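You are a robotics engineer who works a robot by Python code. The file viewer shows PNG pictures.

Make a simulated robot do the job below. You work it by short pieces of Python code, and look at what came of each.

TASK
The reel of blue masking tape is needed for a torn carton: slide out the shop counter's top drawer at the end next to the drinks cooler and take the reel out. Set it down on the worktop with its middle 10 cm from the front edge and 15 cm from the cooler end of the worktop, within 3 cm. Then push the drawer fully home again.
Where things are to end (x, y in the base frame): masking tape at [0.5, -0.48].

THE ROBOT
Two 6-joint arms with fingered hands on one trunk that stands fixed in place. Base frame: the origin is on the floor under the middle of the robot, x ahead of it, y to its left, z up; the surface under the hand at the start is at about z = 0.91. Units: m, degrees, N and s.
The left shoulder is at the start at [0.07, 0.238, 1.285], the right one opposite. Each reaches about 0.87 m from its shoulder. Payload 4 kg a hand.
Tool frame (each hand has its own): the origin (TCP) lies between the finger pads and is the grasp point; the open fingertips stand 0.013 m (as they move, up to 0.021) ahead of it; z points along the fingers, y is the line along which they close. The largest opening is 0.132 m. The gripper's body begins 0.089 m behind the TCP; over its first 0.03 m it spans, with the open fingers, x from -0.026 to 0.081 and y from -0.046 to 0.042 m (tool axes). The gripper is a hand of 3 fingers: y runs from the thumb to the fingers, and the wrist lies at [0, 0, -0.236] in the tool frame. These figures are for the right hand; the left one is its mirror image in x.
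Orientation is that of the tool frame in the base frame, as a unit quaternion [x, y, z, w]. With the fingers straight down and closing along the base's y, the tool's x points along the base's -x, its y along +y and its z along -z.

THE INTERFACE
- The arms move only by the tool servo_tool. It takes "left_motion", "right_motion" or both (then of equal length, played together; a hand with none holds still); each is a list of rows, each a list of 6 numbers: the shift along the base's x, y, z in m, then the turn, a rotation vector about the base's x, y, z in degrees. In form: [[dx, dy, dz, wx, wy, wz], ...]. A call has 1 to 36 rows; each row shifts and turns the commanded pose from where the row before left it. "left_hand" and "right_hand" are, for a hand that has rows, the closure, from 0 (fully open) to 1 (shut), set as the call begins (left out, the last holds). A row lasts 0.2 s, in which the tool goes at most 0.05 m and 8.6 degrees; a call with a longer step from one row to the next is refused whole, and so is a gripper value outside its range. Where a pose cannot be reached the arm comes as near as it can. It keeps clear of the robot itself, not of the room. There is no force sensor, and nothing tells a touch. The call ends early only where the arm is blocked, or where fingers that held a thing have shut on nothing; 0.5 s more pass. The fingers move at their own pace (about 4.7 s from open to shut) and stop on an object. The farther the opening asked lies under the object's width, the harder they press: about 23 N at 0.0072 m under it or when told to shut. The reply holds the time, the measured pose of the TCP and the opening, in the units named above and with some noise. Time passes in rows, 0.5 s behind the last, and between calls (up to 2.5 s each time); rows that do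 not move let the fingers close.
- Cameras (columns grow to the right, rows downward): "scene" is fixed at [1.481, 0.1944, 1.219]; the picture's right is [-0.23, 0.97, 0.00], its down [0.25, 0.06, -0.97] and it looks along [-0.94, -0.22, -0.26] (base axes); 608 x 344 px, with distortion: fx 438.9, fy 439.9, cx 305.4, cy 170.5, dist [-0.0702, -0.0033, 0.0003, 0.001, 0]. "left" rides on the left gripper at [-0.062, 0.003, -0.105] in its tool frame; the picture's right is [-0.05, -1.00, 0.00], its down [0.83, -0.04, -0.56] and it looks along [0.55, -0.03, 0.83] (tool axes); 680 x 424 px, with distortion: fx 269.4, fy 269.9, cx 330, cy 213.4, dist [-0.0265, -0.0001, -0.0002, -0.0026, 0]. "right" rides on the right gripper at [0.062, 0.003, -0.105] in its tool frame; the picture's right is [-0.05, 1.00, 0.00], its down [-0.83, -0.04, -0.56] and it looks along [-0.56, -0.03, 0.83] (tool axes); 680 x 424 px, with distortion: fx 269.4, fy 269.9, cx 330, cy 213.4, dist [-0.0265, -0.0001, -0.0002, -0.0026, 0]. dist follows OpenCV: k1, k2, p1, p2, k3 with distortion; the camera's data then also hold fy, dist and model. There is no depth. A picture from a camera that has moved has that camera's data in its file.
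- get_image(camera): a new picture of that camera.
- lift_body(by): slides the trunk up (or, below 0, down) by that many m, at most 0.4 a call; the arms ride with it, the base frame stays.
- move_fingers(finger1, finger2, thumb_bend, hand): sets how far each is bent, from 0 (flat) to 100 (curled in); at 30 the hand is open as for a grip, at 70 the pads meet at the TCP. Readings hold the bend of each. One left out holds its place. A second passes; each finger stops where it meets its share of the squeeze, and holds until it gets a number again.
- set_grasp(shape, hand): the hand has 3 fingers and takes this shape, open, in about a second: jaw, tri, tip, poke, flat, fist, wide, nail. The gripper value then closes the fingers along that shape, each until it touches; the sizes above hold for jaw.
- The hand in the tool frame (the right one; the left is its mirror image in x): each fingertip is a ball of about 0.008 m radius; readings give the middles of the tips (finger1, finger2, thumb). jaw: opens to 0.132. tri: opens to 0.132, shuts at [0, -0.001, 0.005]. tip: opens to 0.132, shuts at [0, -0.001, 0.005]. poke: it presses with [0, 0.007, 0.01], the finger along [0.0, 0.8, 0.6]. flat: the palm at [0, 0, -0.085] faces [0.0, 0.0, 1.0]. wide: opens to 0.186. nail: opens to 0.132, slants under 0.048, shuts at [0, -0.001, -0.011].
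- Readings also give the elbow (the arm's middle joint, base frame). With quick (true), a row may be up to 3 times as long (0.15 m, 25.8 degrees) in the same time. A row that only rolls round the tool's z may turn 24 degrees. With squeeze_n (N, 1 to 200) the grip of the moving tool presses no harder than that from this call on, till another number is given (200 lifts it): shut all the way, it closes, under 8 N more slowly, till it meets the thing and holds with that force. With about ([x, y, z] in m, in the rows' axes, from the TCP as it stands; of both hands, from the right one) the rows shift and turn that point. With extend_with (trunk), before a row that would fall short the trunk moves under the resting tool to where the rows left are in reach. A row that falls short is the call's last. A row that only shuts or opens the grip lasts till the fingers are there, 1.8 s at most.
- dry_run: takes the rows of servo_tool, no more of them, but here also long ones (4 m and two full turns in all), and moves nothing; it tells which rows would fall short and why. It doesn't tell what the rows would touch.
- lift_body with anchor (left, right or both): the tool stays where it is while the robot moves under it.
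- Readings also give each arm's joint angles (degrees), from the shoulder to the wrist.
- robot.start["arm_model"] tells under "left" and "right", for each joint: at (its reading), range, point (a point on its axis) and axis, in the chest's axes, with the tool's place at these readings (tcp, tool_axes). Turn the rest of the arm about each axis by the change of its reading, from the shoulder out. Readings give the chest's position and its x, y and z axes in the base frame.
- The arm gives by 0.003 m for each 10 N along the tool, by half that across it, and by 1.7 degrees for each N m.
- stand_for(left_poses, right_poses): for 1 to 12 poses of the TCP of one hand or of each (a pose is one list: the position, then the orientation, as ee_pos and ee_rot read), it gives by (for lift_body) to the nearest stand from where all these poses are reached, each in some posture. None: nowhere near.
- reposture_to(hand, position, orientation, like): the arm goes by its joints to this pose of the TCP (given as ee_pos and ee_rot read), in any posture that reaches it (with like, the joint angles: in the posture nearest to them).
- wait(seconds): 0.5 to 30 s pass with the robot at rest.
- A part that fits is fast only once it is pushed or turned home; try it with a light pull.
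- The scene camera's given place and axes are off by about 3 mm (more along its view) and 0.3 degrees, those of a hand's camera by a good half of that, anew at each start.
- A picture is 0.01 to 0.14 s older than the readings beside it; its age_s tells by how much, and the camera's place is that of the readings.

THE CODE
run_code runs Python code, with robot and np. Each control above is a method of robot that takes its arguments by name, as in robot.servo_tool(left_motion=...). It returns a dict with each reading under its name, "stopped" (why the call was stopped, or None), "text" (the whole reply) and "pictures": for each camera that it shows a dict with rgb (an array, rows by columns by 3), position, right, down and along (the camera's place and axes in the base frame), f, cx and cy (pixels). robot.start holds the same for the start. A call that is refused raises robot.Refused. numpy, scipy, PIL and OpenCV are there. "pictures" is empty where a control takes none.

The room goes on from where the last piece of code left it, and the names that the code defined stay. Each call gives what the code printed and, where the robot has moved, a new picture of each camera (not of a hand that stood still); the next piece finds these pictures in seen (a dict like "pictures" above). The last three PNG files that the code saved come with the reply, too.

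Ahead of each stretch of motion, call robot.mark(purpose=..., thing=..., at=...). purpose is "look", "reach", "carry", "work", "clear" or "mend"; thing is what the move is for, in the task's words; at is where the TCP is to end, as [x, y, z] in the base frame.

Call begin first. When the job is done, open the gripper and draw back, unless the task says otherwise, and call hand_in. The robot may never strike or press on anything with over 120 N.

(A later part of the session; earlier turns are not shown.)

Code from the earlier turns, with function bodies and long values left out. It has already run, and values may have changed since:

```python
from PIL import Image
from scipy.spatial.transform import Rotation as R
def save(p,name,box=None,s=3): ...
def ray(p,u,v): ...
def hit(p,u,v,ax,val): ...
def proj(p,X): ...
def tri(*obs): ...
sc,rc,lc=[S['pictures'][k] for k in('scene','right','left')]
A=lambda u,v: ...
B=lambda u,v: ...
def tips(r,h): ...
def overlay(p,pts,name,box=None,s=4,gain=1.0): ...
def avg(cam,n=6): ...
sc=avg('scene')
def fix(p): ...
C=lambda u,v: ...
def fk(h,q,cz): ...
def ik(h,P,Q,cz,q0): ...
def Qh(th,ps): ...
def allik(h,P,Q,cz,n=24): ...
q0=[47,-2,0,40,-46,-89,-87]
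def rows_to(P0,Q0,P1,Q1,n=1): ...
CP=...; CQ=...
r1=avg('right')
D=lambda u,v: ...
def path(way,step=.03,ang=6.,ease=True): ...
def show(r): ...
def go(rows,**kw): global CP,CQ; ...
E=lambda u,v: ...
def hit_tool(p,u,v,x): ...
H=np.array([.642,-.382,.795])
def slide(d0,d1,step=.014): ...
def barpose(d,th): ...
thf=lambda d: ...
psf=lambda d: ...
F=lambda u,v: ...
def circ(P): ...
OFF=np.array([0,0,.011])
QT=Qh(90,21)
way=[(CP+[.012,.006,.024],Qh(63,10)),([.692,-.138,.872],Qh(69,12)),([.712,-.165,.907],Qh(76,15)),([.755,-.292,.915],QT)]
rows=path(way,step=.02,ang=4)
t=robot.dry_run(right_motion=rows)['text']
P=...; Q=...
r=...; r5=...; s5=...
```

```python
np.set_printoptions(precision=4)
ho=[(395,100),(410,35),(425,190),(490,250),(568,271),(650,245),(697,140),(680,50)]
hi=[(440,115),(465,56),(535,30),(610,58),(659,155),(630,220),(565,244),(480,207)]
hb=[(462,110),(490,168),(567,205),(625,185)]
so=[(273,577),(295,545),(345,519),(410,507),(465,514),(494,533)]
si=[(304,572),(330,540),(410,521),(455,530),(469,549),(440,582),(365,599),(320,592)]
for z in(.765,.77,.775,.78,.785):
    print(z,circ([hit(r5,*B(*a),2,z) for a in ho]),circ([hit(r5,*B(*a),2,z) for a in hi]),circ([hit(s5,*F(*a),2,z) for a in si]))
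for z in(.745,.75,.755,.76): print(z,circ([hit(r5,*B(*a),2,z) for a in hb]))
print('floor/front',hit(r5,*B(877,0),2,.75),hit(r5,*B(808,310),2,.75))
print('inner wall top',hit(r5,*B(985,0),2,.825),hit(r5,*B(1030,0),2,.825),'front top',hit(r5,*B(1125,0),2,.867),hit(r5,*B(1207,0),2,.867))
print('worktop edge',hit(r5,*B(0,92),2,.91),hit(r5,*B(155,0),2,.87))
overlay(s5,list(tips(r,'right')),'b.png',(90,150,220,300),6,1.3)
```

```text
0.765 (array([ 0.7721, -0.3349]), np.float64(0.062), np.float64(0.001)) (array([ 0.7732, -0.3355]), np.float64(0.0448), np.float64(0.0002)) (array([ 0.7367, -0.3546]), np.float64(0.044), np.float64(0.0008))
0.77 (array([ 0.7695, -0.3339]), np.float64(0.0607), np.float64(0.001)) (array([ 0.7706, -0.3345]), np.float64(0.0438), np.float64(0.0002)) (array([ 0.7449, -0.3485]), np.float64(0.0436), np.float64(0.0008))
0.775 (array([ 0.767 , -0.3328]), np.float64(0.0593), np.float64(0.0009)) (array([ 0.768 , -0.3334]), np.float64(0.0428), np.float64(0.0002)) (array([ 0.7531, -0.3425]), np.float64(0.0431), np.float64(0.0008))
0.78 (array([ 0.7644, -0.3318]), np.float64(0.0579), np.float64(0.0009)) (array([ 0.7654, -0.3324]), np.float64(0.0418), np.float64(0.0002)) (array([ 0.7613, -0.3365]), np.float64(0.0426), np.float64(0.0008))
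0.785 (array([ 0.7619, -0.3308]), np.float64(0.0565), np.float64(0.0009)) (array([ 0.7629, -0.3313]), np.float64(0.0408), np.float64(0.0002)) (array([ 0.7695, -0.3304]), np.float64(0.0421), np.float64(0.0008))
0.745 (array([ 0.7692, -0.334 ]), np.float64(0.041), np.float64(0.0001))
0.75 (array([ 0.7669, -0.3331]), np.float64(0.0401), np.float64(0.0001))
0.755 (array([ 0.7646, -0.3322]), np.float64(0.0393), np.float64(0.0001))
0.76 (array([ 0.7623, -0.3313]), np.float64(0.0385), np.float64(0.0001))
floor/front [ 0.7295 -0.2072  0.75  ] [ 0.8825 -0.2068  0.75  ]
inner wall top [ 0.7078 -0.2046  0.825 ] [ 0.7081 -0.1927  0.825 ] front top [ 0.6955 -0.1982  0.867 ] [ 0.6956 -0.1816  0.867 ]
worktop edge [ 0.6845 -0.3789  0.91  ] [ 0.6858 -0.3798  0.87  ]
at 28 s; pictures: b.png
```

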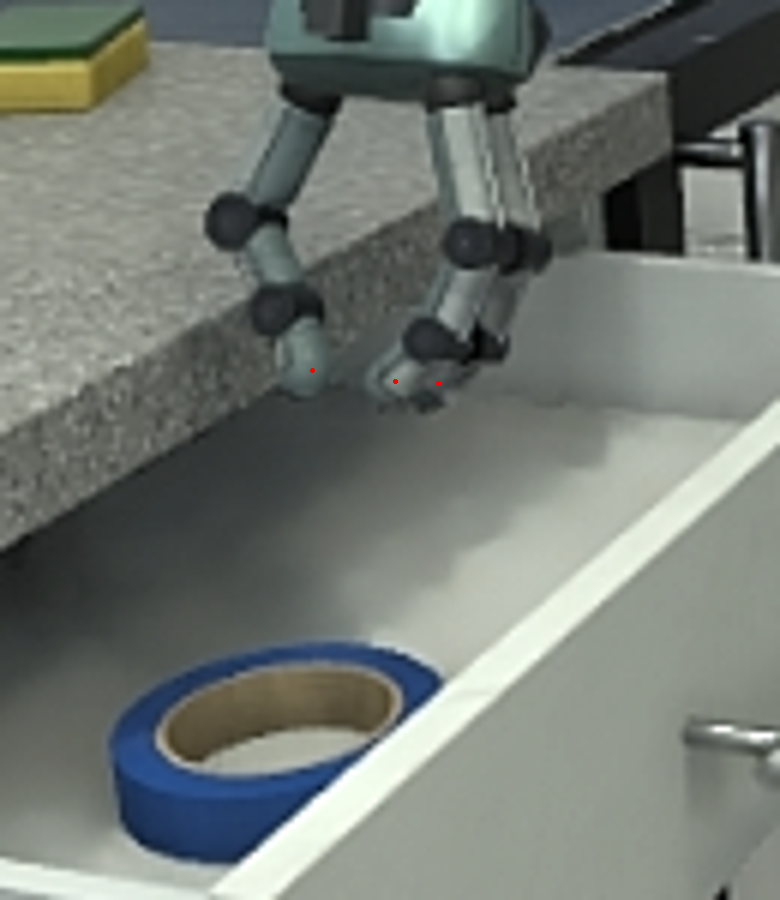

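```python
robot.mark(purpose='reach',thing='reel of blue masking tape',at=[.762,-.284,.776])
r=robot.lift_body(by=-.105);show(r)
CP=CP+[0,0,-.105]
s6=fix(avg('scene',6));r6=avg('right',4)
ang=np.linspace(0,2*np.pi,16,endpoint=False)
ring=lambda c,rad,z:[[c[0]+rad*np.cos(a),c[1]+rad*np.sin(a),z] for a in ang]
TC=np.array([.764,-.332])
overlay(r6,ring(TC,.0575,.782)+ring(TC,.0415,.782)+ring(TC,.0388,.757),'a.png',None,2,1.3)
overlay(s6,list(tips(r,'right')),'b.png',None,2,1.3)
```

```text
{'stopped': None, 'clock': 30.2, 'right_ee_pos': [0.7543, -0.2922, 0.8101], 'right_ee_rot': [0.0, 0.983, -0.001, 0.184], 'right_grip_width': 0.0235, 'right_shape': 'jaw', 'right_bend': [63.0, 63.0, 63.0], 'right_fingertips': [[0.0125, 0.0209, 0.0047], [-0.0123, 0.0196, 0.0046], [0.0, -0.0194, 0.0043]], 'right_joint angles': [55.5, 5.4, 0.0, 41.3, 4.6, -75.6, -94.3], 'right_elbow': [0.3464, -0.2649, 1.024], 'chest position': [0.0029, 0.0004, 1.1797]}
at 30 s; pictures: scene, right, left, a.png, b.png
```

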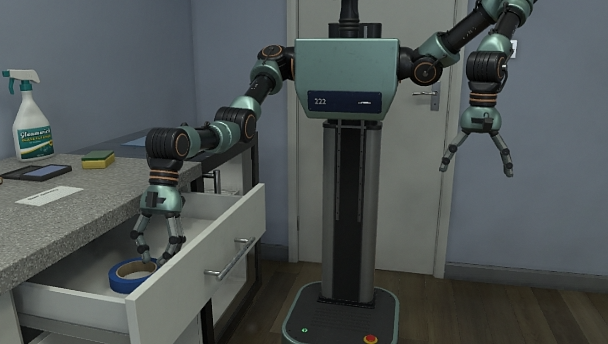

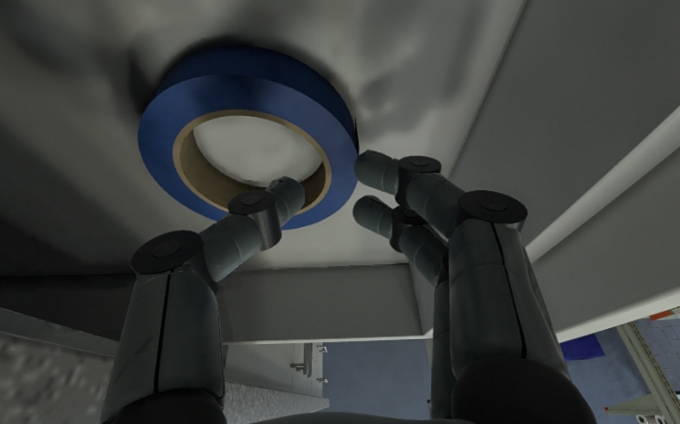

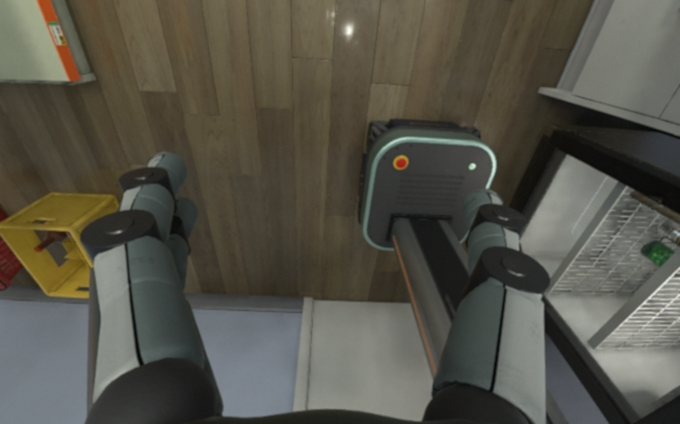

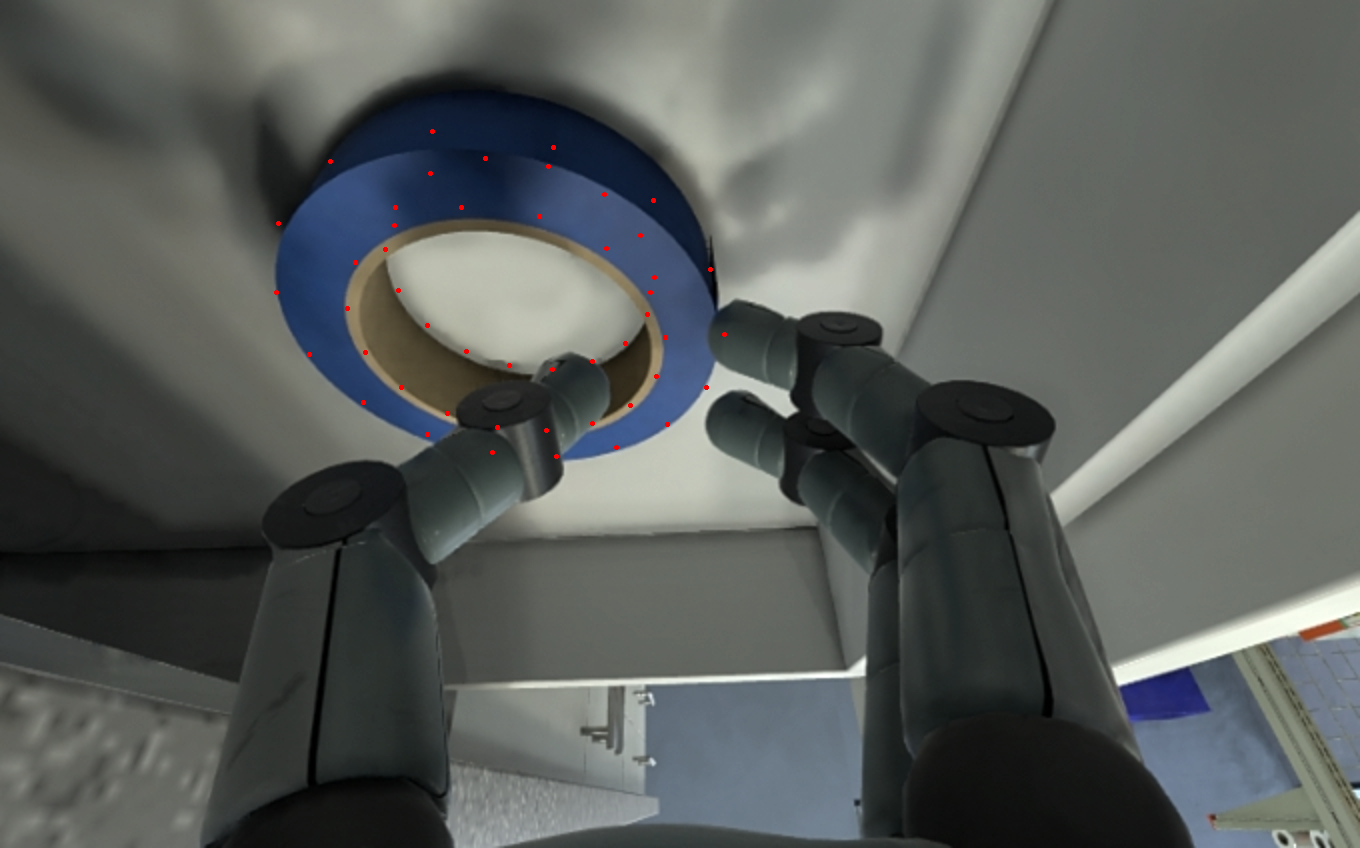

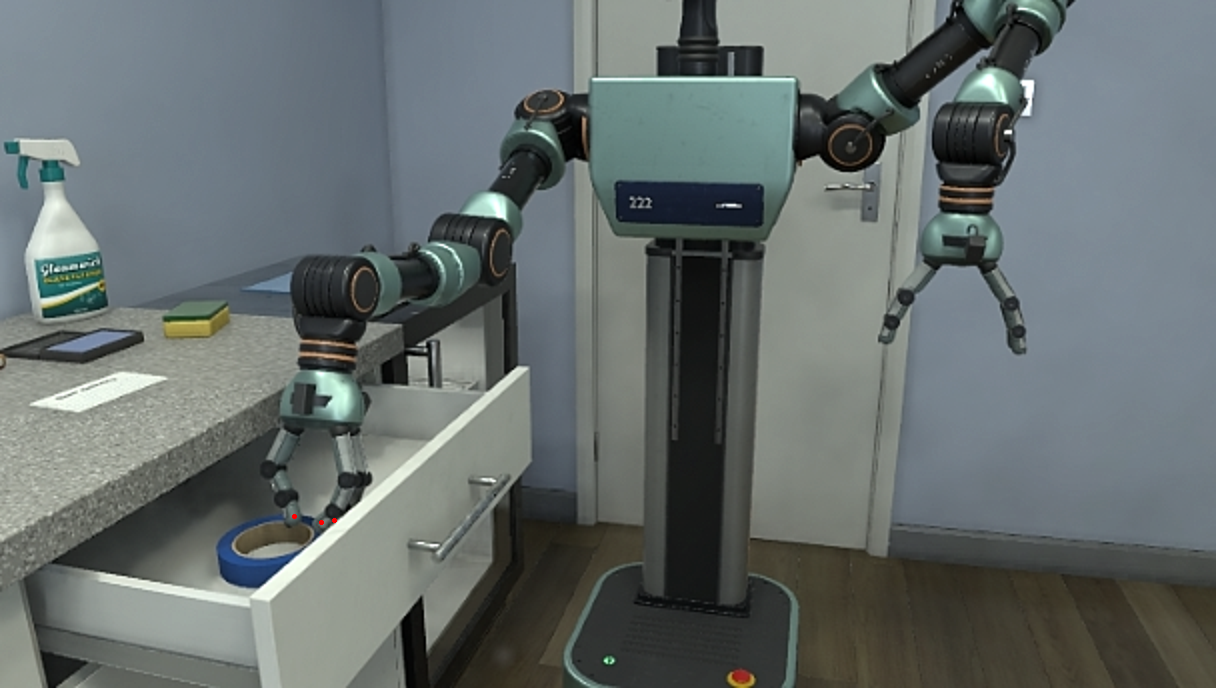

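```python
ho2=[(275,270),(310,195),(380,155),(450,149),(560,174),(650,228),(705,300),(700,398),(620,450),(365,405),(305,350)]
hi2=[(346,305),(380,245),(470,218),(560,237),(630,285),(664,350),(640,405),(400,390),(362,350)]
hb2=[(387,262),(405,310),(450,350),(510,372),(628,342)]
for z in(.775,.778,.781,.784,.787):
    print(z,circ([hit(r5,*B(*a),2,z) for a in hi]),circ([hit(r6,*B(*a),2,z) for a in hi2]),circ([hit(r6,*B(*a),2,z) for a in ho2]))
for z in(.75,.753,.756,.759): print(z,circ([hit(r5,*B(*a),2,z) for a in hb]),circ([hit(r6,*B(*a),2,z) for a in hb2]))
print(proj(r6,tips(r,'right'))*2+.5)
```

```text
0.775 (array([ 0.768 , -0.3334]), np.float64(0.0428), np.float64(0.0002)) (array([ 0.7743, -0.3358]), np.float64(0.0445), np.float64(0.0006)) (array([ 0.7746, -0.3366]), np.float64(0.0606), np.float64(0.0009))
0.778 (array([ 0.7665, -0.3328]), np.float64(0.0422), np.float64(0.0002)) (array([ 0.7712, -0.3345]), np.float64(0.0433), np.float64(0.0006)) (array([ 0.7714, -0.3353]), np.float64(0.059), np.float64(0.0009))
0.781 (array([ 0.7649, -0.3322]), np.float64(0.0416), np.float64(0.0002)) (array([ 0.7681, -0.3333]), np.float64(0.0421), np.float64(0.0006)) (array([ 0.7683, -0.334 ]), np.float64(0.0574), np.float64(0.0009))
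0.784 (array([ 0.7634, -0.3315]), np.float64(0.041), np.float64(0.0002)) (array([ 0.7649, -0.332 ]), np.float64(0.0409), np.float64(0.0006)) (array([ 0.7651, -0.3327]), np.float64(0.0557), np.float64(0.0008))
0.787 (array([ 0.7618, -0.3309]), np.float64(0.0404), np.float64(0.0002)) (array([ 0.7618, -0.3307]), np.float64(0.0396), np.float64(0.0005)) (array([ 0.762 , -0.3314]), np.float64(0.0541), np.float64(0.0008))
0.75 (array([ 0.7669, -0.3331]), np.float64(0.0401), np.float64(0.0001)) (array([ 0.7734, -0.3366]), np.float64(0.0403), np.float64(0.0001))
0.753 (array([ 0.7655, -0.3326]), np.float64(0.0396), np.float64(0.0001)) (array([ 0.7709, -0.3355]), np.float64(0.0394), np.float64(0.0001))
0.756 (array([ 0.7641, -0.332 ]), np.float64(0.0391), np.float64(0.0001)) (array([ 0.7684, -0.3345]), np.float64(0.0385), np.float64(0.0001))
0.759 (array([ 0.7628, -0.3314]), np.float64(0.0386), np.float64(0.0001)) (array([ 0.7658, -0.3334]), np.float64(0.0377), np.float64(0.0001))
[[750.7714 333.3284]
 [741.3656 427.3774]
 [576.3988 391.6658]]
at 30 s; pictures: none, as the robot has not moved
```

```python
TC=np.array([.765,-.3325])
QT=Qh(90,23);GT=np.array([.7625,-.2855,.7775])
rows=path([([.761,-.286,.799],Qh(90,22.5)),(GT,QT)],step=.007)
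t=robot.dry_run(right_motion=rows)['text'];print(len(rows),t,ik('right',GT,QT,1.18,q0))
if t.startswith('every'):
    robot.mark(purpose='reach',thing='reel of blue masking tape',at=GT.tolist())
    r=go(rows,right_hand=.71)
    s7=fix(avg('scene',6));r7=avg('right',4)
    overlay(s7,list(tips(r,'right')),'b.png',(90,210,200,310),8,1.4)
    overlay(r7,ring(TC,.056,.783)+ring(TC,.041,.783),'a.png',None,2,1.3)
```

```text
8 every row is in reach
right fingertips at the last pose, as now bent (base frame): [[0.753, -0.265, 0.768], [0.775, -0.266, 0.777], [0.764, -0.305, 0.773]] (array([ 57.9122,   4.4884,   0.    ,  29.7129,   4.0686, -64.8867, -94.3104]), np.float64(1.5143021009774164e-15))
{'stopped': None, 'clock': 32.2, 'right_ee_pos': [0.7627, -0.2844, 0.7786], 'right_ee_rot': [0.0, 0.98, 0.001, 0.199], 'right_grip_width': 0.039, 'right_shape': 'jaw', 'right_bend': [59.0, 59.0, 58.0], 'right_fingertips': [[0.0123, 0.0258, 0.005], [-0.0125, 0.0265, 0.0048], [-0.0004, -0.0278, 0.0037]], 'right_joint angles': [56.7, 4.6, 0.0, 32.7, 4.4, -66.6, -94.3], 'right_elbow': [0.3517, -0.2641, 1.0296], "right joints allow a turn about the tool's z of": [260.0, -70.0], 'chest position': [0.0025, 0.0008, 1.1797]}
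cmd [ 0.7625 -0.2855  0.7775] err [0.0002 0.0011 0.0011] [0.1123 0.043  0.0228]
at 32 s; pictures: scene, right, b.png, a.png
```

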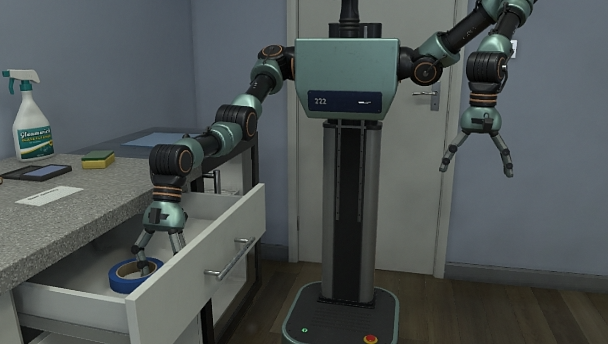

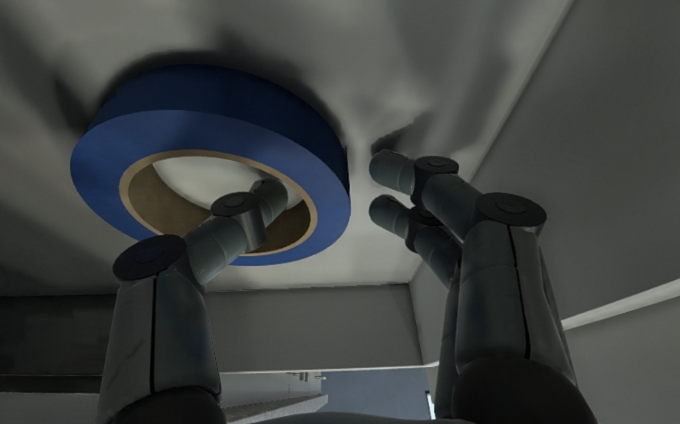

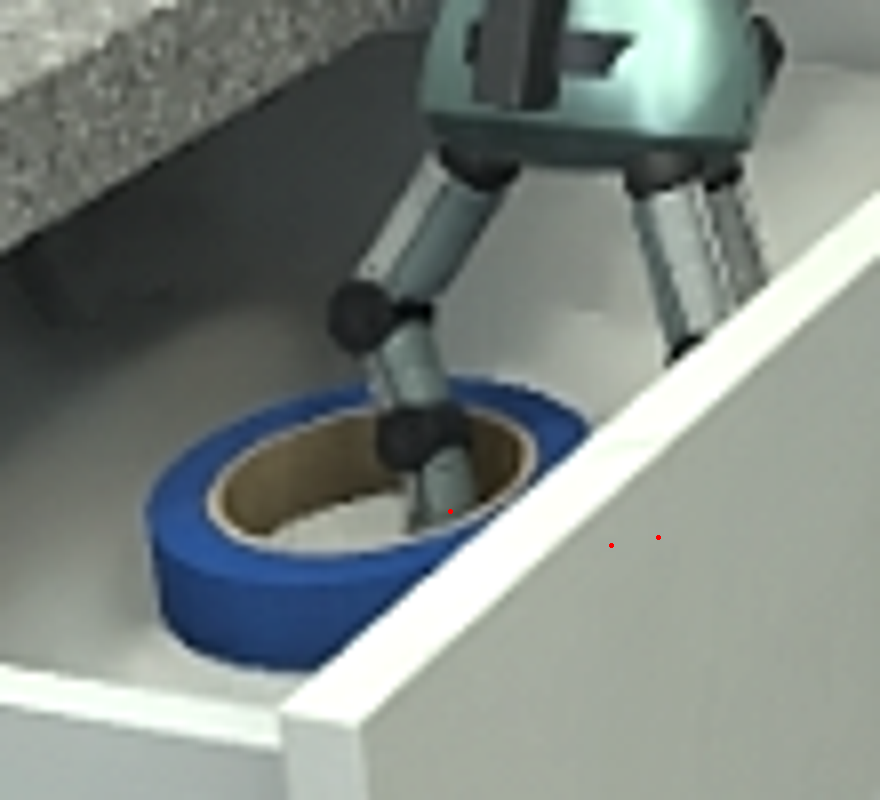

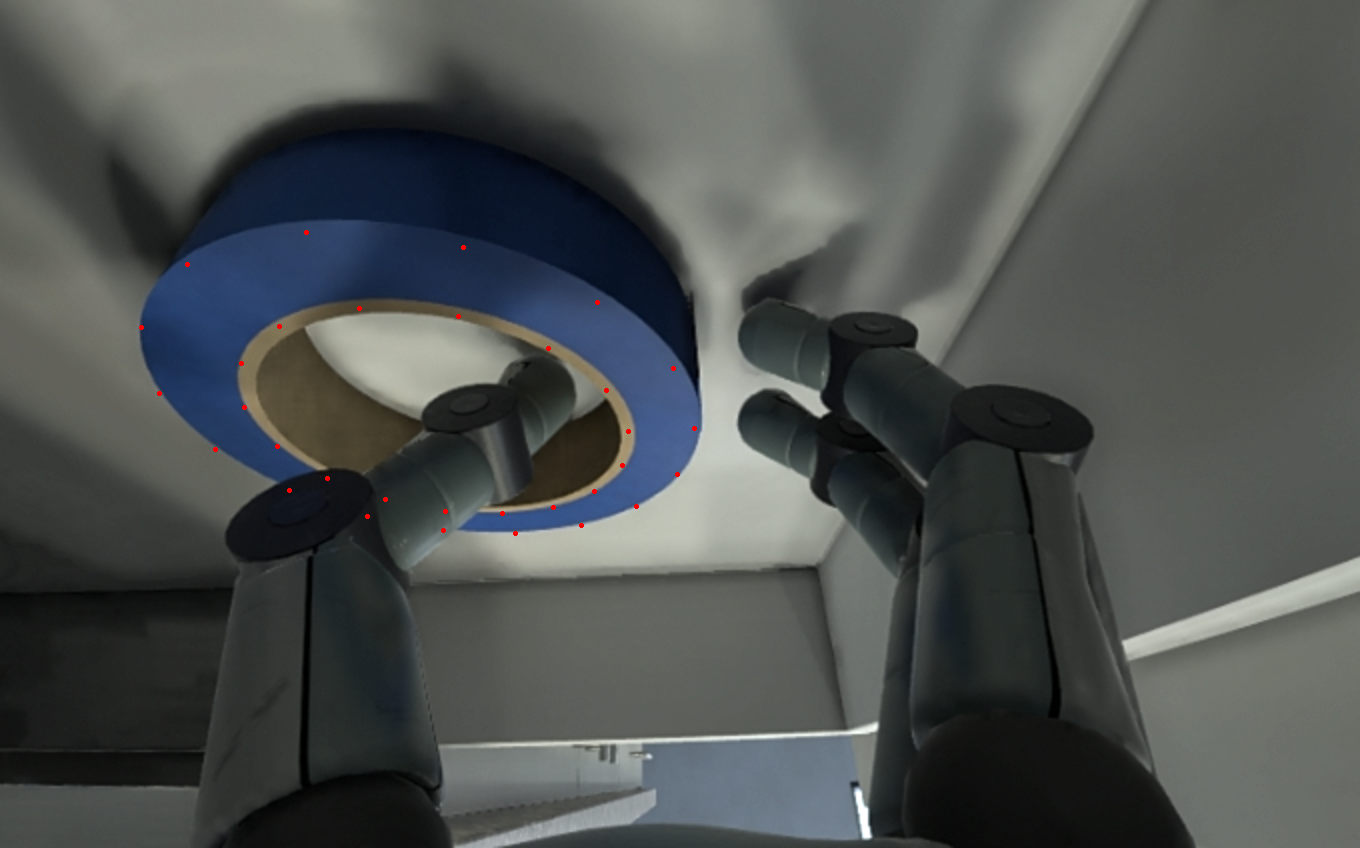

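```python
r=go([[0]*6],right_hand=1.0,squeeze_n=20)
r8=avg('right',3)
if .012<r['right_grip_width']<.024:
    robot.mark(purpose='carry',thing='reel of blue masking tape',at=[.4975,-.433,.929])
    r=go(path([([.758,-.279,.805],QT),([.745,-.265,.855],QT)],step=.015))
r9=avg('right',4);s9=fix(avg('scene',6))
overlay(r8,[],'a.png',None,1,1.3)
overlay(s9,list(tips(r,'right')),'b.png',(90,170,230,290),7,1.4)
```

```text
{'stopped': None, 'clock': 34.8, 'right_ee_pos': [0.7627, -0.2846, 0.7778], 'right_ee_rot': [-0.001, 0.98, 0.002, 0.2], 'right_grip_width': 0.0144, 'right_shape': 'jaw', 'right_bend': [68.0, 68.0, 65.0], 'right_fingertips': [[0.0121, 0.0119, 0.0041], [-0.0119, 0.0122, 0.0055], [-0.0002, -0.0157, 0.0038]], 'right_joint angles': [56.8, 4.6, 0.0, 32.6, 4.4, -66.4, -94.3], 'right_elbow': [0.3517, -0.2641, 1.0296], "right joints allow a turn about the tool's z of": [260.0, -70.0], 'chest position': [0.0027, 0.0008, 1.1797]}
cmd [ 0.7625 -0.2855  0.7775] err [0.0002 0.0009 0.0003] [ 0.2017 -0.0692  0.158 ]
{'stopped': None, 'clock': 37.4, 'right_ee_pos': [0.7474, -0.2665, 0.8532], 'right_ee_rot': [0.0, 0.98, 0.001, 0.198], 'right_grip_width': 0.0141, 'right_shape': 'jaw', 'right_bend': [68.0, 69.0, 65.0], 'right_fingertips': [[0.0121, 0.0111, 0.0052], [-0.0122, 0.0116, 0.0039], [-0.0002, -0.0157, 0.0038]], 'right_joint angles': [52.3, 3.3, 0.0, 55.2, 3.0, -84.4, -91.9], 'right_elbow': [0.3394, -0.2564, 1.0078], "right joints allow a turn about the tool's z of": [260.0, -80.0], 'chest position': [0.0034, 0.0005, 1.1797]}
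cmd [ 0.745 -0.265  0.855] err [ 0.0024 -0.0015 -0.0018] [0.1123 0.1554 0.0229]
at 37 s; pictures: scene, right, a.png, b.png
```

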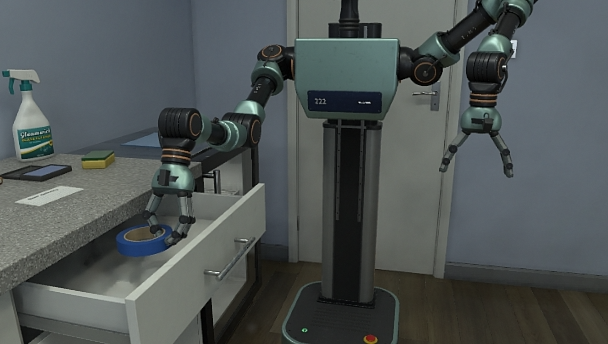

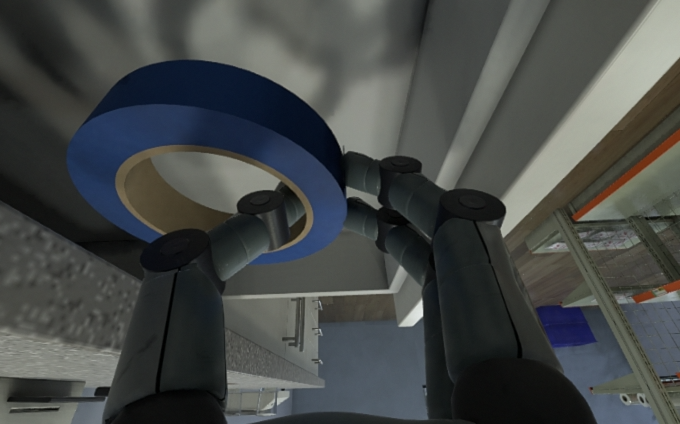

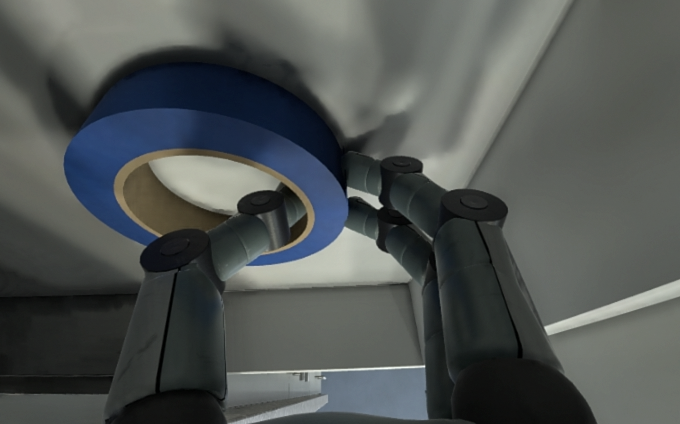

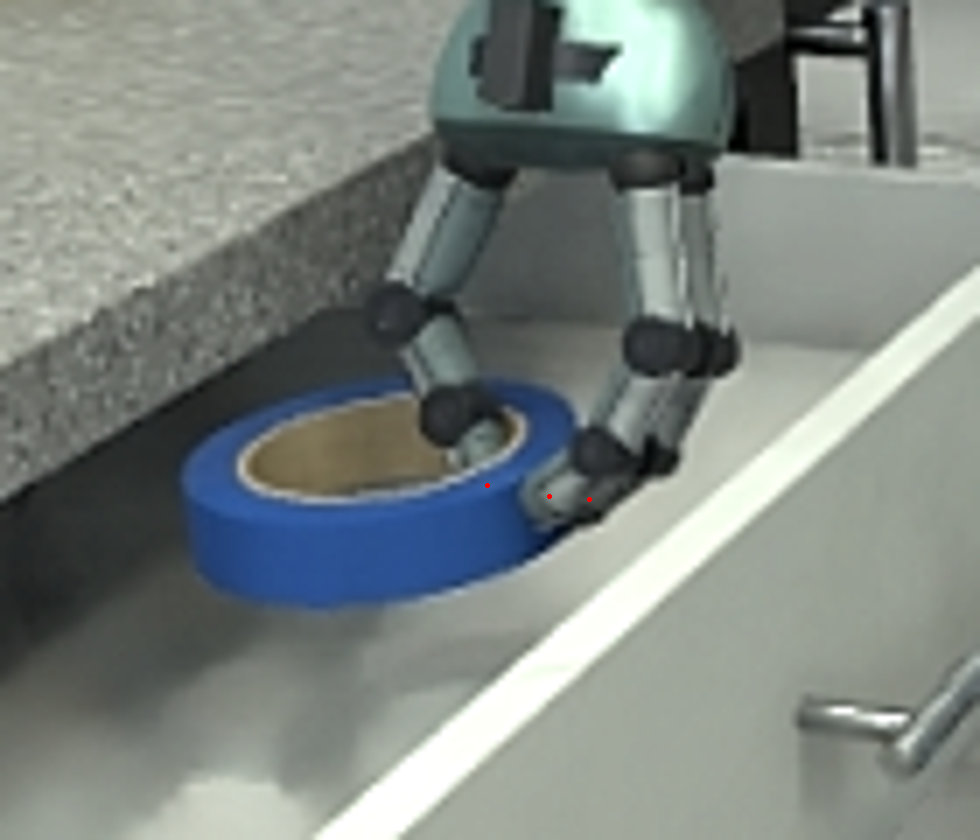

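```python
robot.mark(purpose='carry',thing='reel of blue masking tape',at=[.4985,-.431,.930])
r=robot.lift_body(by=.105);show(r)
CP=CP+[0,0,.105]
for b,c in [((432,428),(204,67)),((521,430),(250,88)),((535,538),(268.5,163.5)),((457,536),(233.5,143))]:
    print(tri((rc,*B(*b)),(r1,*c)))
PL=np.array([.4985,-.431,.930])
rows=path([([.63,-.36,.965],QT),([.515,-.425,.957],QT),(PL+[0,0,.010],QT)],step=.022)+[[0,0,-.005,0,0,0],[0,0,-.003,0,0,0],[0,0,-.002,0,0,0]]
print(len(rows),robot.dry_run(right_motion=rows)['text'])
for P in([.63,-.36,.965],[.515,-.425,.957],PL):
    q,e=ik('right',np.array(P),QT,1.285,q0);print(q.round(0),e,fk('right',q,1.285)[2][3])
```

```text
{'stopped': None, 'clock': 39.3, 'right_ee_pos': [0.7464, -0.2663, 0.9586], 'right_ee_rot': [0.0, 0.98, 0.001, 0.198], 'right_grip_width': 0.0141, 'right_shape': 'jaw', 'right_bend': [68.0, 69.0, 65.0], 'right_fingertips': [[0.0121, 0.0111, 0.0052], [-0.0122, 0.0116, 0.0039], [-0.0002, -0.0157, 0.0038]], 'right_joint angles': [52.1, 3.3, 0.0, 55.3, 3.0, -84.5, -91.9], 'right_elbow': [0.3384, -0.2564, 1.1142], 'chest position': [0.0052, 0.0007, 1.2844]}
(array([ 0.6519, -0.6016,  0.9147]), [np.float64(6.70646890381948e-05), np.float64(6.706468903879696e-05)])
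(array([ 0.6584, -0.5274,  0.9141]), [np.float64(0.0002190106516470046), np.float64(0.00021901065164714727)])
(array([ 0.7836, -0.5383,  0.9149]), [np.float64(5.0848114900468146e-05), np.float64(5.0848114900349094e-05)])
(array([ 0.7796, -0.6152,  0.9121]), [np.float64(0.00029157414986382524), np.float64(0.0002915741498638602)])
19 every row is in reach
right fingertips at the last pose, as now bent (base frame): [[0.49, -0.422, 0.92], [0.512, -0.422, 0.93], [0.501, -0.449, 0.926]]
[ 31.  20.   0.  89.  20. -98. -90.] 1.7766731752971488e-13 [ 0.2526 -0.3484  1.0447]
[  7.  51.   0. 110.  48. -87. -75.] 1.401518457973201e-15 [ 0.124  -0.4861  1.0881]
[  0.  54.   0. 111.  49. -80. -73.] 2.4831007685938886e-16 [ 0.1004 -0.498   1.0986]
at 39 s; pictures: scene, right, left
```

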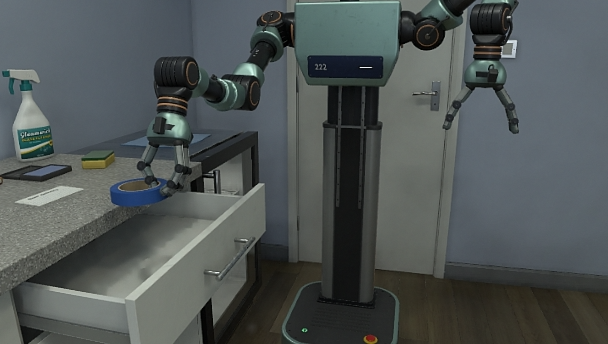

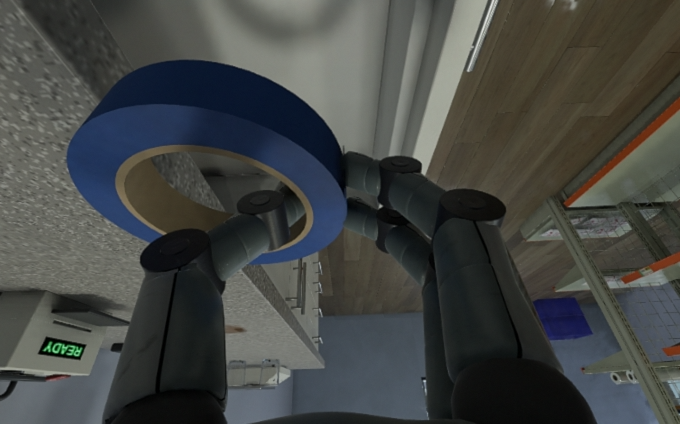

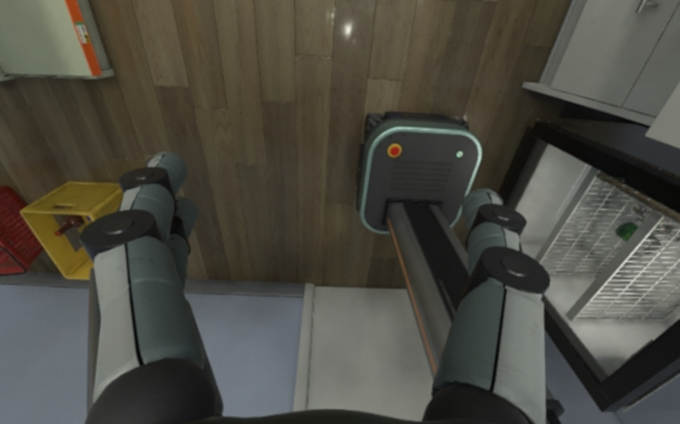

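```python
PL=np.array([.4985,-.431,.931])
rows=path([([.63,-.36,.965],QT),([.52,-.423,.958],QT),(PL+[0,0,.008],QT)],step=.02)+[[0,0,-.004,0,0,0],[0,0,-.0025,0,0,0],[0,0,-.0015,0,0,0]]
r=go(rows)
r10=avg('right',4);s10=fix(avg('scene',6))
overlay(r10,ring([.5,-.48],.056,.935),'a.png',None,2,1.3)
overlay(s10,ring([.5,-.48],.056,.91),'b.png',(70,110,220,210),7,1.4)
```

```text
{'stopped': None, 'clock': 44.4, 'right_ee_pos': [0.4989, -0.4316, 0.9307], 'right_ee_rot': [0.001, 0.98, 0.001, 0.198], 'right_grip_width': 0.0141, 'right_shape': 'jaw', 'right_bend': [68.0, 69.0, 65.0], 'right_fingertips': [[0.0121, 0.0111, 0.0052], [-0.0122, 0.0116, 0.0039], [-0.0002, -0.0157, 0.0038]], 'right_joint angles': [-0.2, 55.5, 0.0, 110.9, 50.5, -79.5, -72.7], 'right_elbow': [0.0993, -0.5042, 1.1031], "right joints allow a turn about the tool's z of": [240.0, -100.0], 'chest position': [0.0022, 0.0006, 1.284]}
cmd [ 0.4985 -0.431   0.931 ] err [ 0.0004 -0.0006 -0.0003] [ 0.1352  0.1554 -0.0895]
at 44 s; pictures: scene, right, a.png, b.png
```

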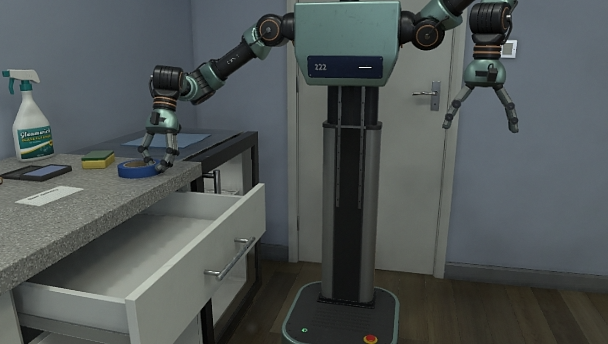

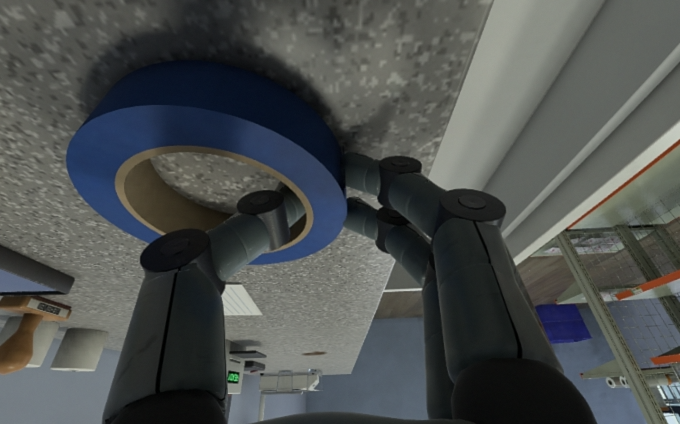

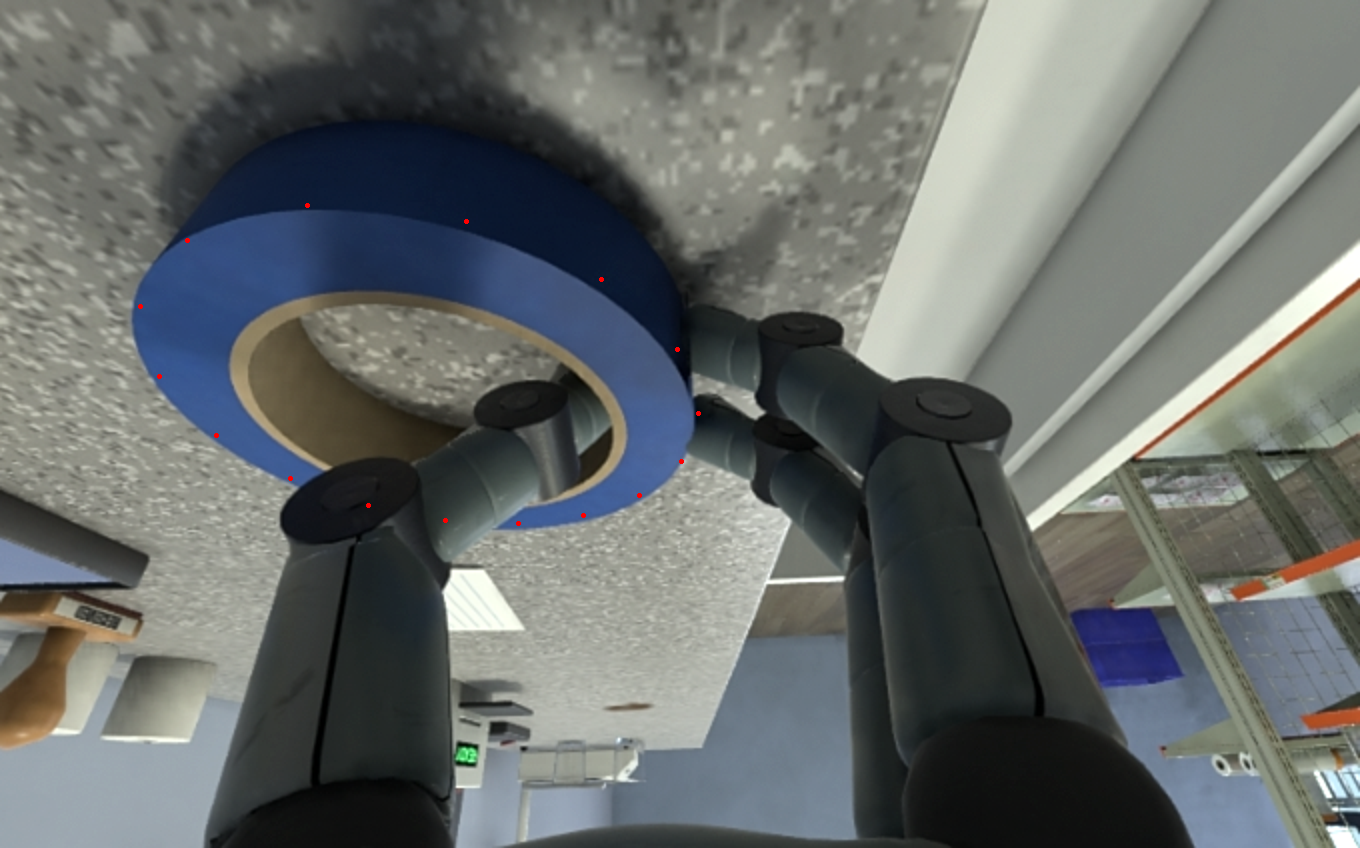

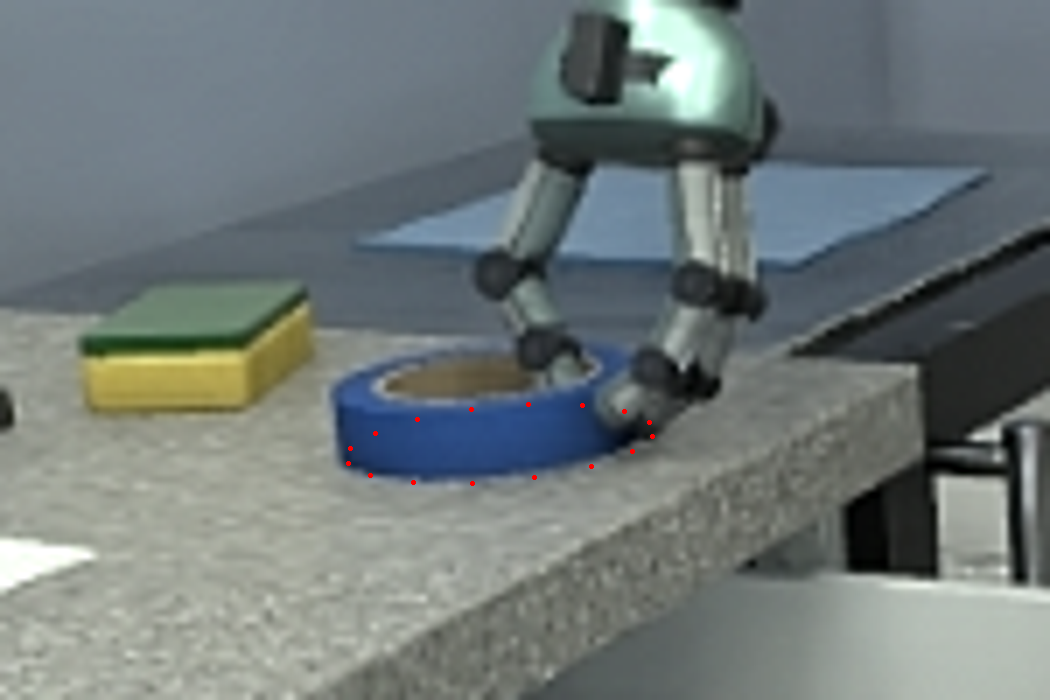

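```python
TH=np.array([0,-.075,.004])
def thumbpose(y,z,th,ps,x=.66):
    Q=Qh(th,ps);return np.array([x,y,z])-Q.apply(TH),Q
CP0,CQ0=CP.copy(),CQ
pre=[[0,0,-.002,0,0,0],[0]*6,[0]*6,[0]*6]
CP=CP0+[0,0,-.002]
way=[([.499,-.429,.972],QT),([.58,-.28,.975],Qh(90,18)),thumbpose(-.165,.905,89,10),thumbpose(-.158,.86,88,9),thumbpose(-.160,.825,87,9)]
rowsA=pre+path(way,step=.025)
CP=CP0
print(len(rowsA),robot.dry_run(right_motion=rowsA)['text'])
yth=lambda y:float(np.interp(-y,[.16,.19,.37,.45],[87,83,42,42]))
yps=lambda y:float(np.interp(-y,[.16,.19,.37,.45],[9,10.5,24,24]))
def pushrows(P,Q,ys):
    rows=[]
    for y in ys:
        P1,Q1=thumbpose(y,.825,yth(y),yps(y));rows+=rows_to(P,Q,P1,Q1);P,Q=P1,Q1
    return rows
v=np.r_[.004,.005,.005,.007,.01,[.014]*14,.011,.008,.005,.004,.003];ys=-.16-np.cumsum(v)*(.414-.16)/v.sum()
rowsB=pushrows(*way[-1],ys)
for y in ys[::2]: print(round(y,3),ik('right',*thumbpose(y,.825,yth(y),yps(y)),1.285,q0))
coarse=[];P,Q=CP,CQ
for P1,Q1 in way: coarse+=rows_to(P,Q,P1,Q1);P,Q=np.array(P1),Q1
print(len(rowsB),robot.dry_run(right_motion=coarse+rowsB)['text'])
```

```text
27 every row is in reach
right fingertips at the last pose, as now bent (base frame): [[0.649, -0.076, 0.816], [0.673, -0.075, 0.821], [0.661, -0.102, 0.822]]
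-0.164 (array([ 47.1109, -16.2537,   0.    ,  39.3527, -16.4306, -79.5859, -77.1742]), np.float64(1.5153809452494102e-13))
-0.174 (array([ 46.0913, -15.9167,   0.    ,  40.8383, -17.7195, -79.7414, -77.7178]), np.float64(1.3573833167202032e-14))
-0.191 (array([ 44.475 , -15.3195,   0.    ,  43.0669, -19.8892, -79.7693, -78.617 ]), np.float64(6.471401087198381e-16))
-0.218 (array([ 42.0086, -15.0694,   0.    ,  44.8124, -26.6751, -78.1066, -78.9516]), np.float64(7.823858128781229e-16))
-0.246 (array([ 39.7479, -14.5294,   0.    ,  45.7337, -33.2402, -75.753 , -79.0047]), np.float64(5.691054301216322e-16))
-0.273 (array([ 37.7284, -13.665 ,   0.    ,  45.8361, -39.6353, -72.8373, -78.5767]), np.float64(4.471567648416336e-12))
-0.301 (array([ 36.0204, -12.4559,   0.    ,  45.0583, -45.9644, -69.4979, -77.4687]), np.float64(3.073266607965089e-14))
-0.328 (array([ 34.7311, -10.8993,   0.    ,  43.2629, -52.4019, -65.8842, -75.458 ]), np.float64(8.070225859469404e-14))
-0.356 (array([ 34.0269,  -9.0122,   0.    ,  40.1873, -59.2184, -62.1615, -72.2519]), np.float64(2.3170503475267557e-16))
-0.383 (array([ 33.4303,  -6.648 ,   0.    ,  39.1718, -61.6121, -59.6584, -71.2491]), np.float64(2.7151428446988315e-13))
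-0.402 (array([ 32.8612,  -4.8365,   0.    ,  40.4325, -59.7186, -58.7532, -72.768 ]), np.float64(2.647982285765595e-15))
-0.411 (array([ 32.6623,  -3.9685,   0.    ,  40.8765, -58.8263, -58.3041, -73.416 ]), np.float64(5.4291069469002e-16))
24 every row is in reach
right fingertips at the last pose, as now bent (base frame): [[0.65, -0.362, 0.756], [0.671, -0.354, 0.763], [0.66, -0.375, 0.781]]
at 44 s; pictures: scene
```

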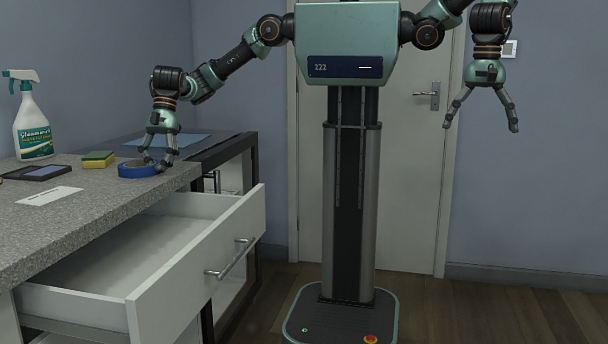

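```python
robot.mark(purpose='clear',thing='reel of blue masking tape',at=[.499,-.429,.972])
r=go([[0,0,-.002,0,0,0],[0]*6,[0]*6],right_hand=.72,squeeze_n=200)
if r['right_grip_width']>.025:
    robot.mark(purpose='reach',thing='front of the top drawer',at=way[-1][0].tolist())
    r=go(path(way,step=.025),right_hand=0.)
r11=avg('right',4);s11=fix(avg('scene',6))
overlay(s11,ring([.5,-.48],.056,.91)+list(tips(r,'right')),'b.png',(80,130,340,320),4,1.4)
print(tips(r,'right'))
```

```text
{'stopped': None, 'clock': 45.5, 'right_ee_pos': [0.4989, -0.4317, 0.9302], 'right_ee_rot': [0.0, 0.98, 0.001, 0.198], 'right_grip_width': 0.0374, 'right_shape': 'jaw', 'right_bend': [59.0, 60.0, 59.0], 'right_fingertips': [[0.0123, 0.0262, 0.0042], [-0.0119, 0.0233, 0.0056], [0.0001, -0.0281, 0.0047]], 'right_joint angles': [-0.1, 54.9, 0.0, 110.6, 50.0, -79.6, -73.0], 'right_elbow': [0.0997, -0.4998, 1.098], "right joints allow a turn about the tool's z of": [240.0, -100.0], 'chest position': [0.0019, 0.0007, 1.2841]}
cmd [ 0.4985 -0.431   0.929 ] err [ 0.0004 -0.0007  0.0012] [0.1123 0.1554 0.0229]
{'stopped': None, 'clock': 51.2, 'right_ee_pos': [0.6608, -0.0877, 0.824], 'right_ee_rot': [-0.002, 0.997, -0.025, 0.079], 'right_grip_width': 0.1317, 'right_shape': 'jaw', 'right_bend': [30.0, 30.0, 28.0], 'right_fingertips': [[0.0122, 0.074, 0.0052], [-0.0113, 0.0738, 0.006], [0.0003, -0.0752, 0.0043]], 'right_joint angles': [46.6, -16.1, 0.0, 41.0, -15.7, -80.4, -77.6], 'right_elbow': [0.3163, -0.151, 1.0943], "right joints allow a turn about the tool's z of": [250.0, -90.0], 'chest position': [0.0038, 0.0027, 1.2838]}
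cmd [ 0.6594 -0.0849  0.825 ] err [ 0.0014 -0.0028 -0.001 ] [ 0.127  -0.0609  0.0053]
[[ 0.6496 -0.0141  0.8132]
 [ 0.6729 -0.0142  0.8162]
 [ 0.6612 -0.163   0.8235]]
at 51 s; pictures: scene, right, b.png
```

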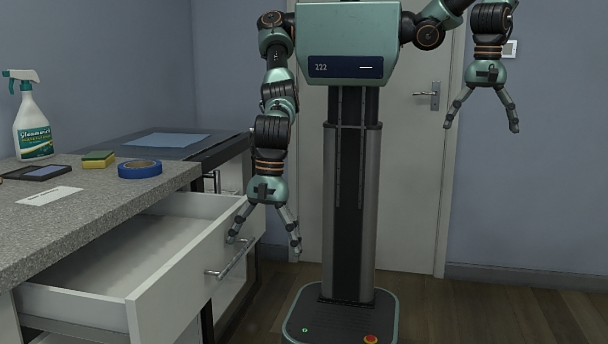

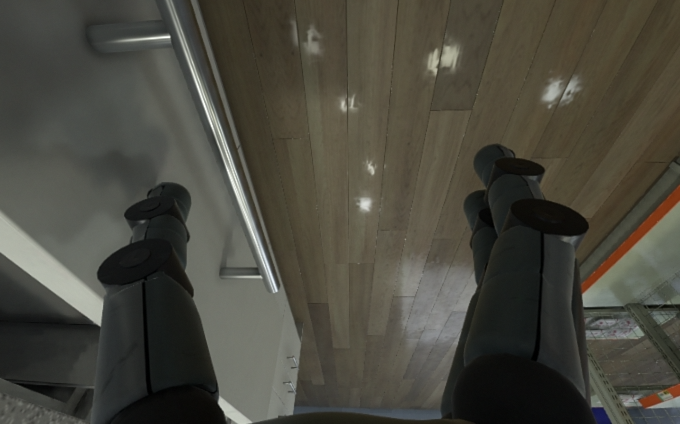

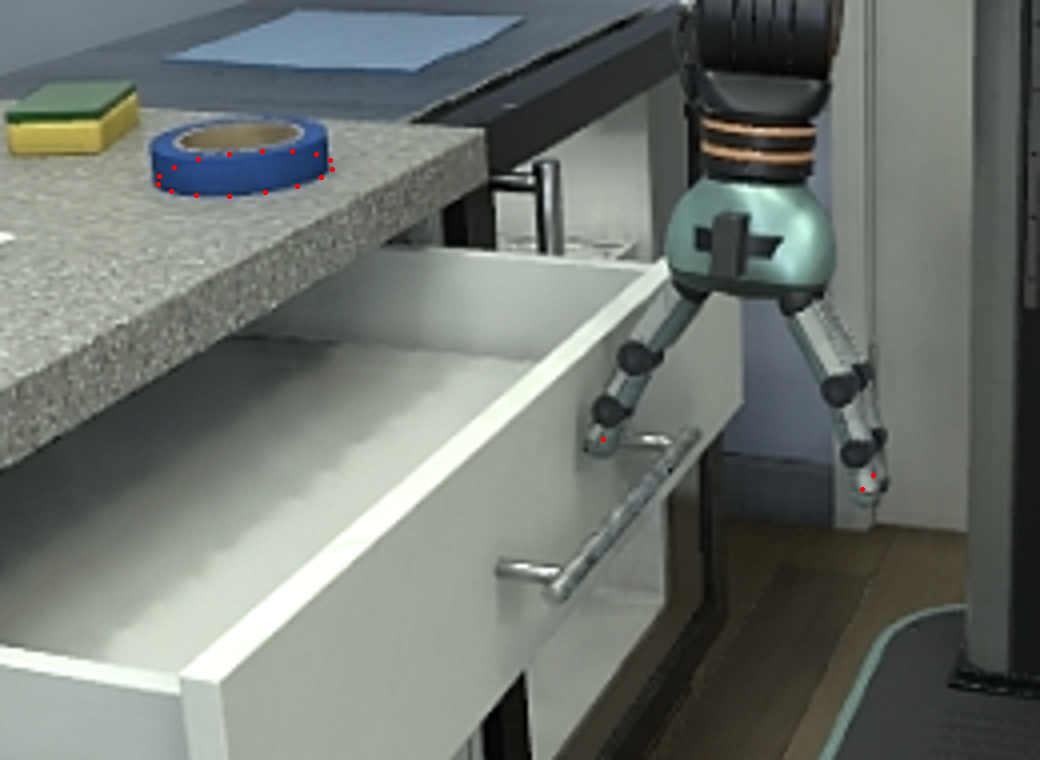

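```python
v=np.r_[.003,.004,.005,.007,.01,[.012]*16,.01,.008,.005,.004,.003,.002];ys=-.16-np.cumsum(v)*(.412-.16)/v.sum()
rowsB=pushrows(CP,CQ,ys)
t=robot.dry_run(right_motion=rowsB)['text'];print(len(rowsB),t)
if t.startswith('every'):
    robot.mark(purpose='work',thing='top drawer',at=thumbpose(-.412,.825,42,24)[0].tolist())
    r=go(rowsB)
r12=avg('right',4);s12=fix(avg('scene',8))
print(tips(r,'right'))
overlay(r12,[[x,y,.795] for x in(.6,.76) for y in(-.382,-.419)],'a.png',None,2,1.3)
box=(0,235,150,344)
im=np.hstack([np.array(Image.fromarray(p['rgb']).crop(box).resize((750,545),Image.BICUBIC)) for p in(sc,s12)])
Image.fromarray(np.clip(im*1.5,0,255).astype(np.uint8)).save('b.png')
```

```text
27 every row is in reach
right fingertips at the last pose, as now bent (base frame): [[0.65, -0.318, 0.709], [0.672, -0.311, 0.715], [0.66, -0.413, 0.824]]
{'stopped': None, 'clock': 56.8, 'right_ee_pos': [0.6592, -0.3545, 0.7741], 'right_ee_rot': [-0.085, 0.89, -0.404, 0.194], 'right_grip_width': 0.1316, 'right_shape': 'jaw', 'right_bend': [30.0, 30.0, 30.0], 'right_fingertips': [[0.0122, 0.074, 0.0052], [-0.0113, 0.0738, 0.006], [0.0003, -0.0752, 0.0043]], 'right_joint angles': [31.5, -4.3, 0.0, 43.2, -59.7, -58.7, -73.8], 'right_elbow': [0.2623, -0.2133, 1.0286], "right joints allow a turn about the tool's z of": [240.0, -90.0], 'chest position': [0.0027, 0.003, 1.2846]}
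cmd [ 0.6584 -0.3591  0.7717] err [0.0008 0.0046 0.0024] [-0.7632 -0.5338  0.1306]
[[ 0.6507 -0.313   0.712 ]
 [ 0.6724 -0.3065  0.7181]
 [ 0.6603 -0.4071  0.828 ]]
at 57 s; pictures: scene, right, a.png, b.png
```

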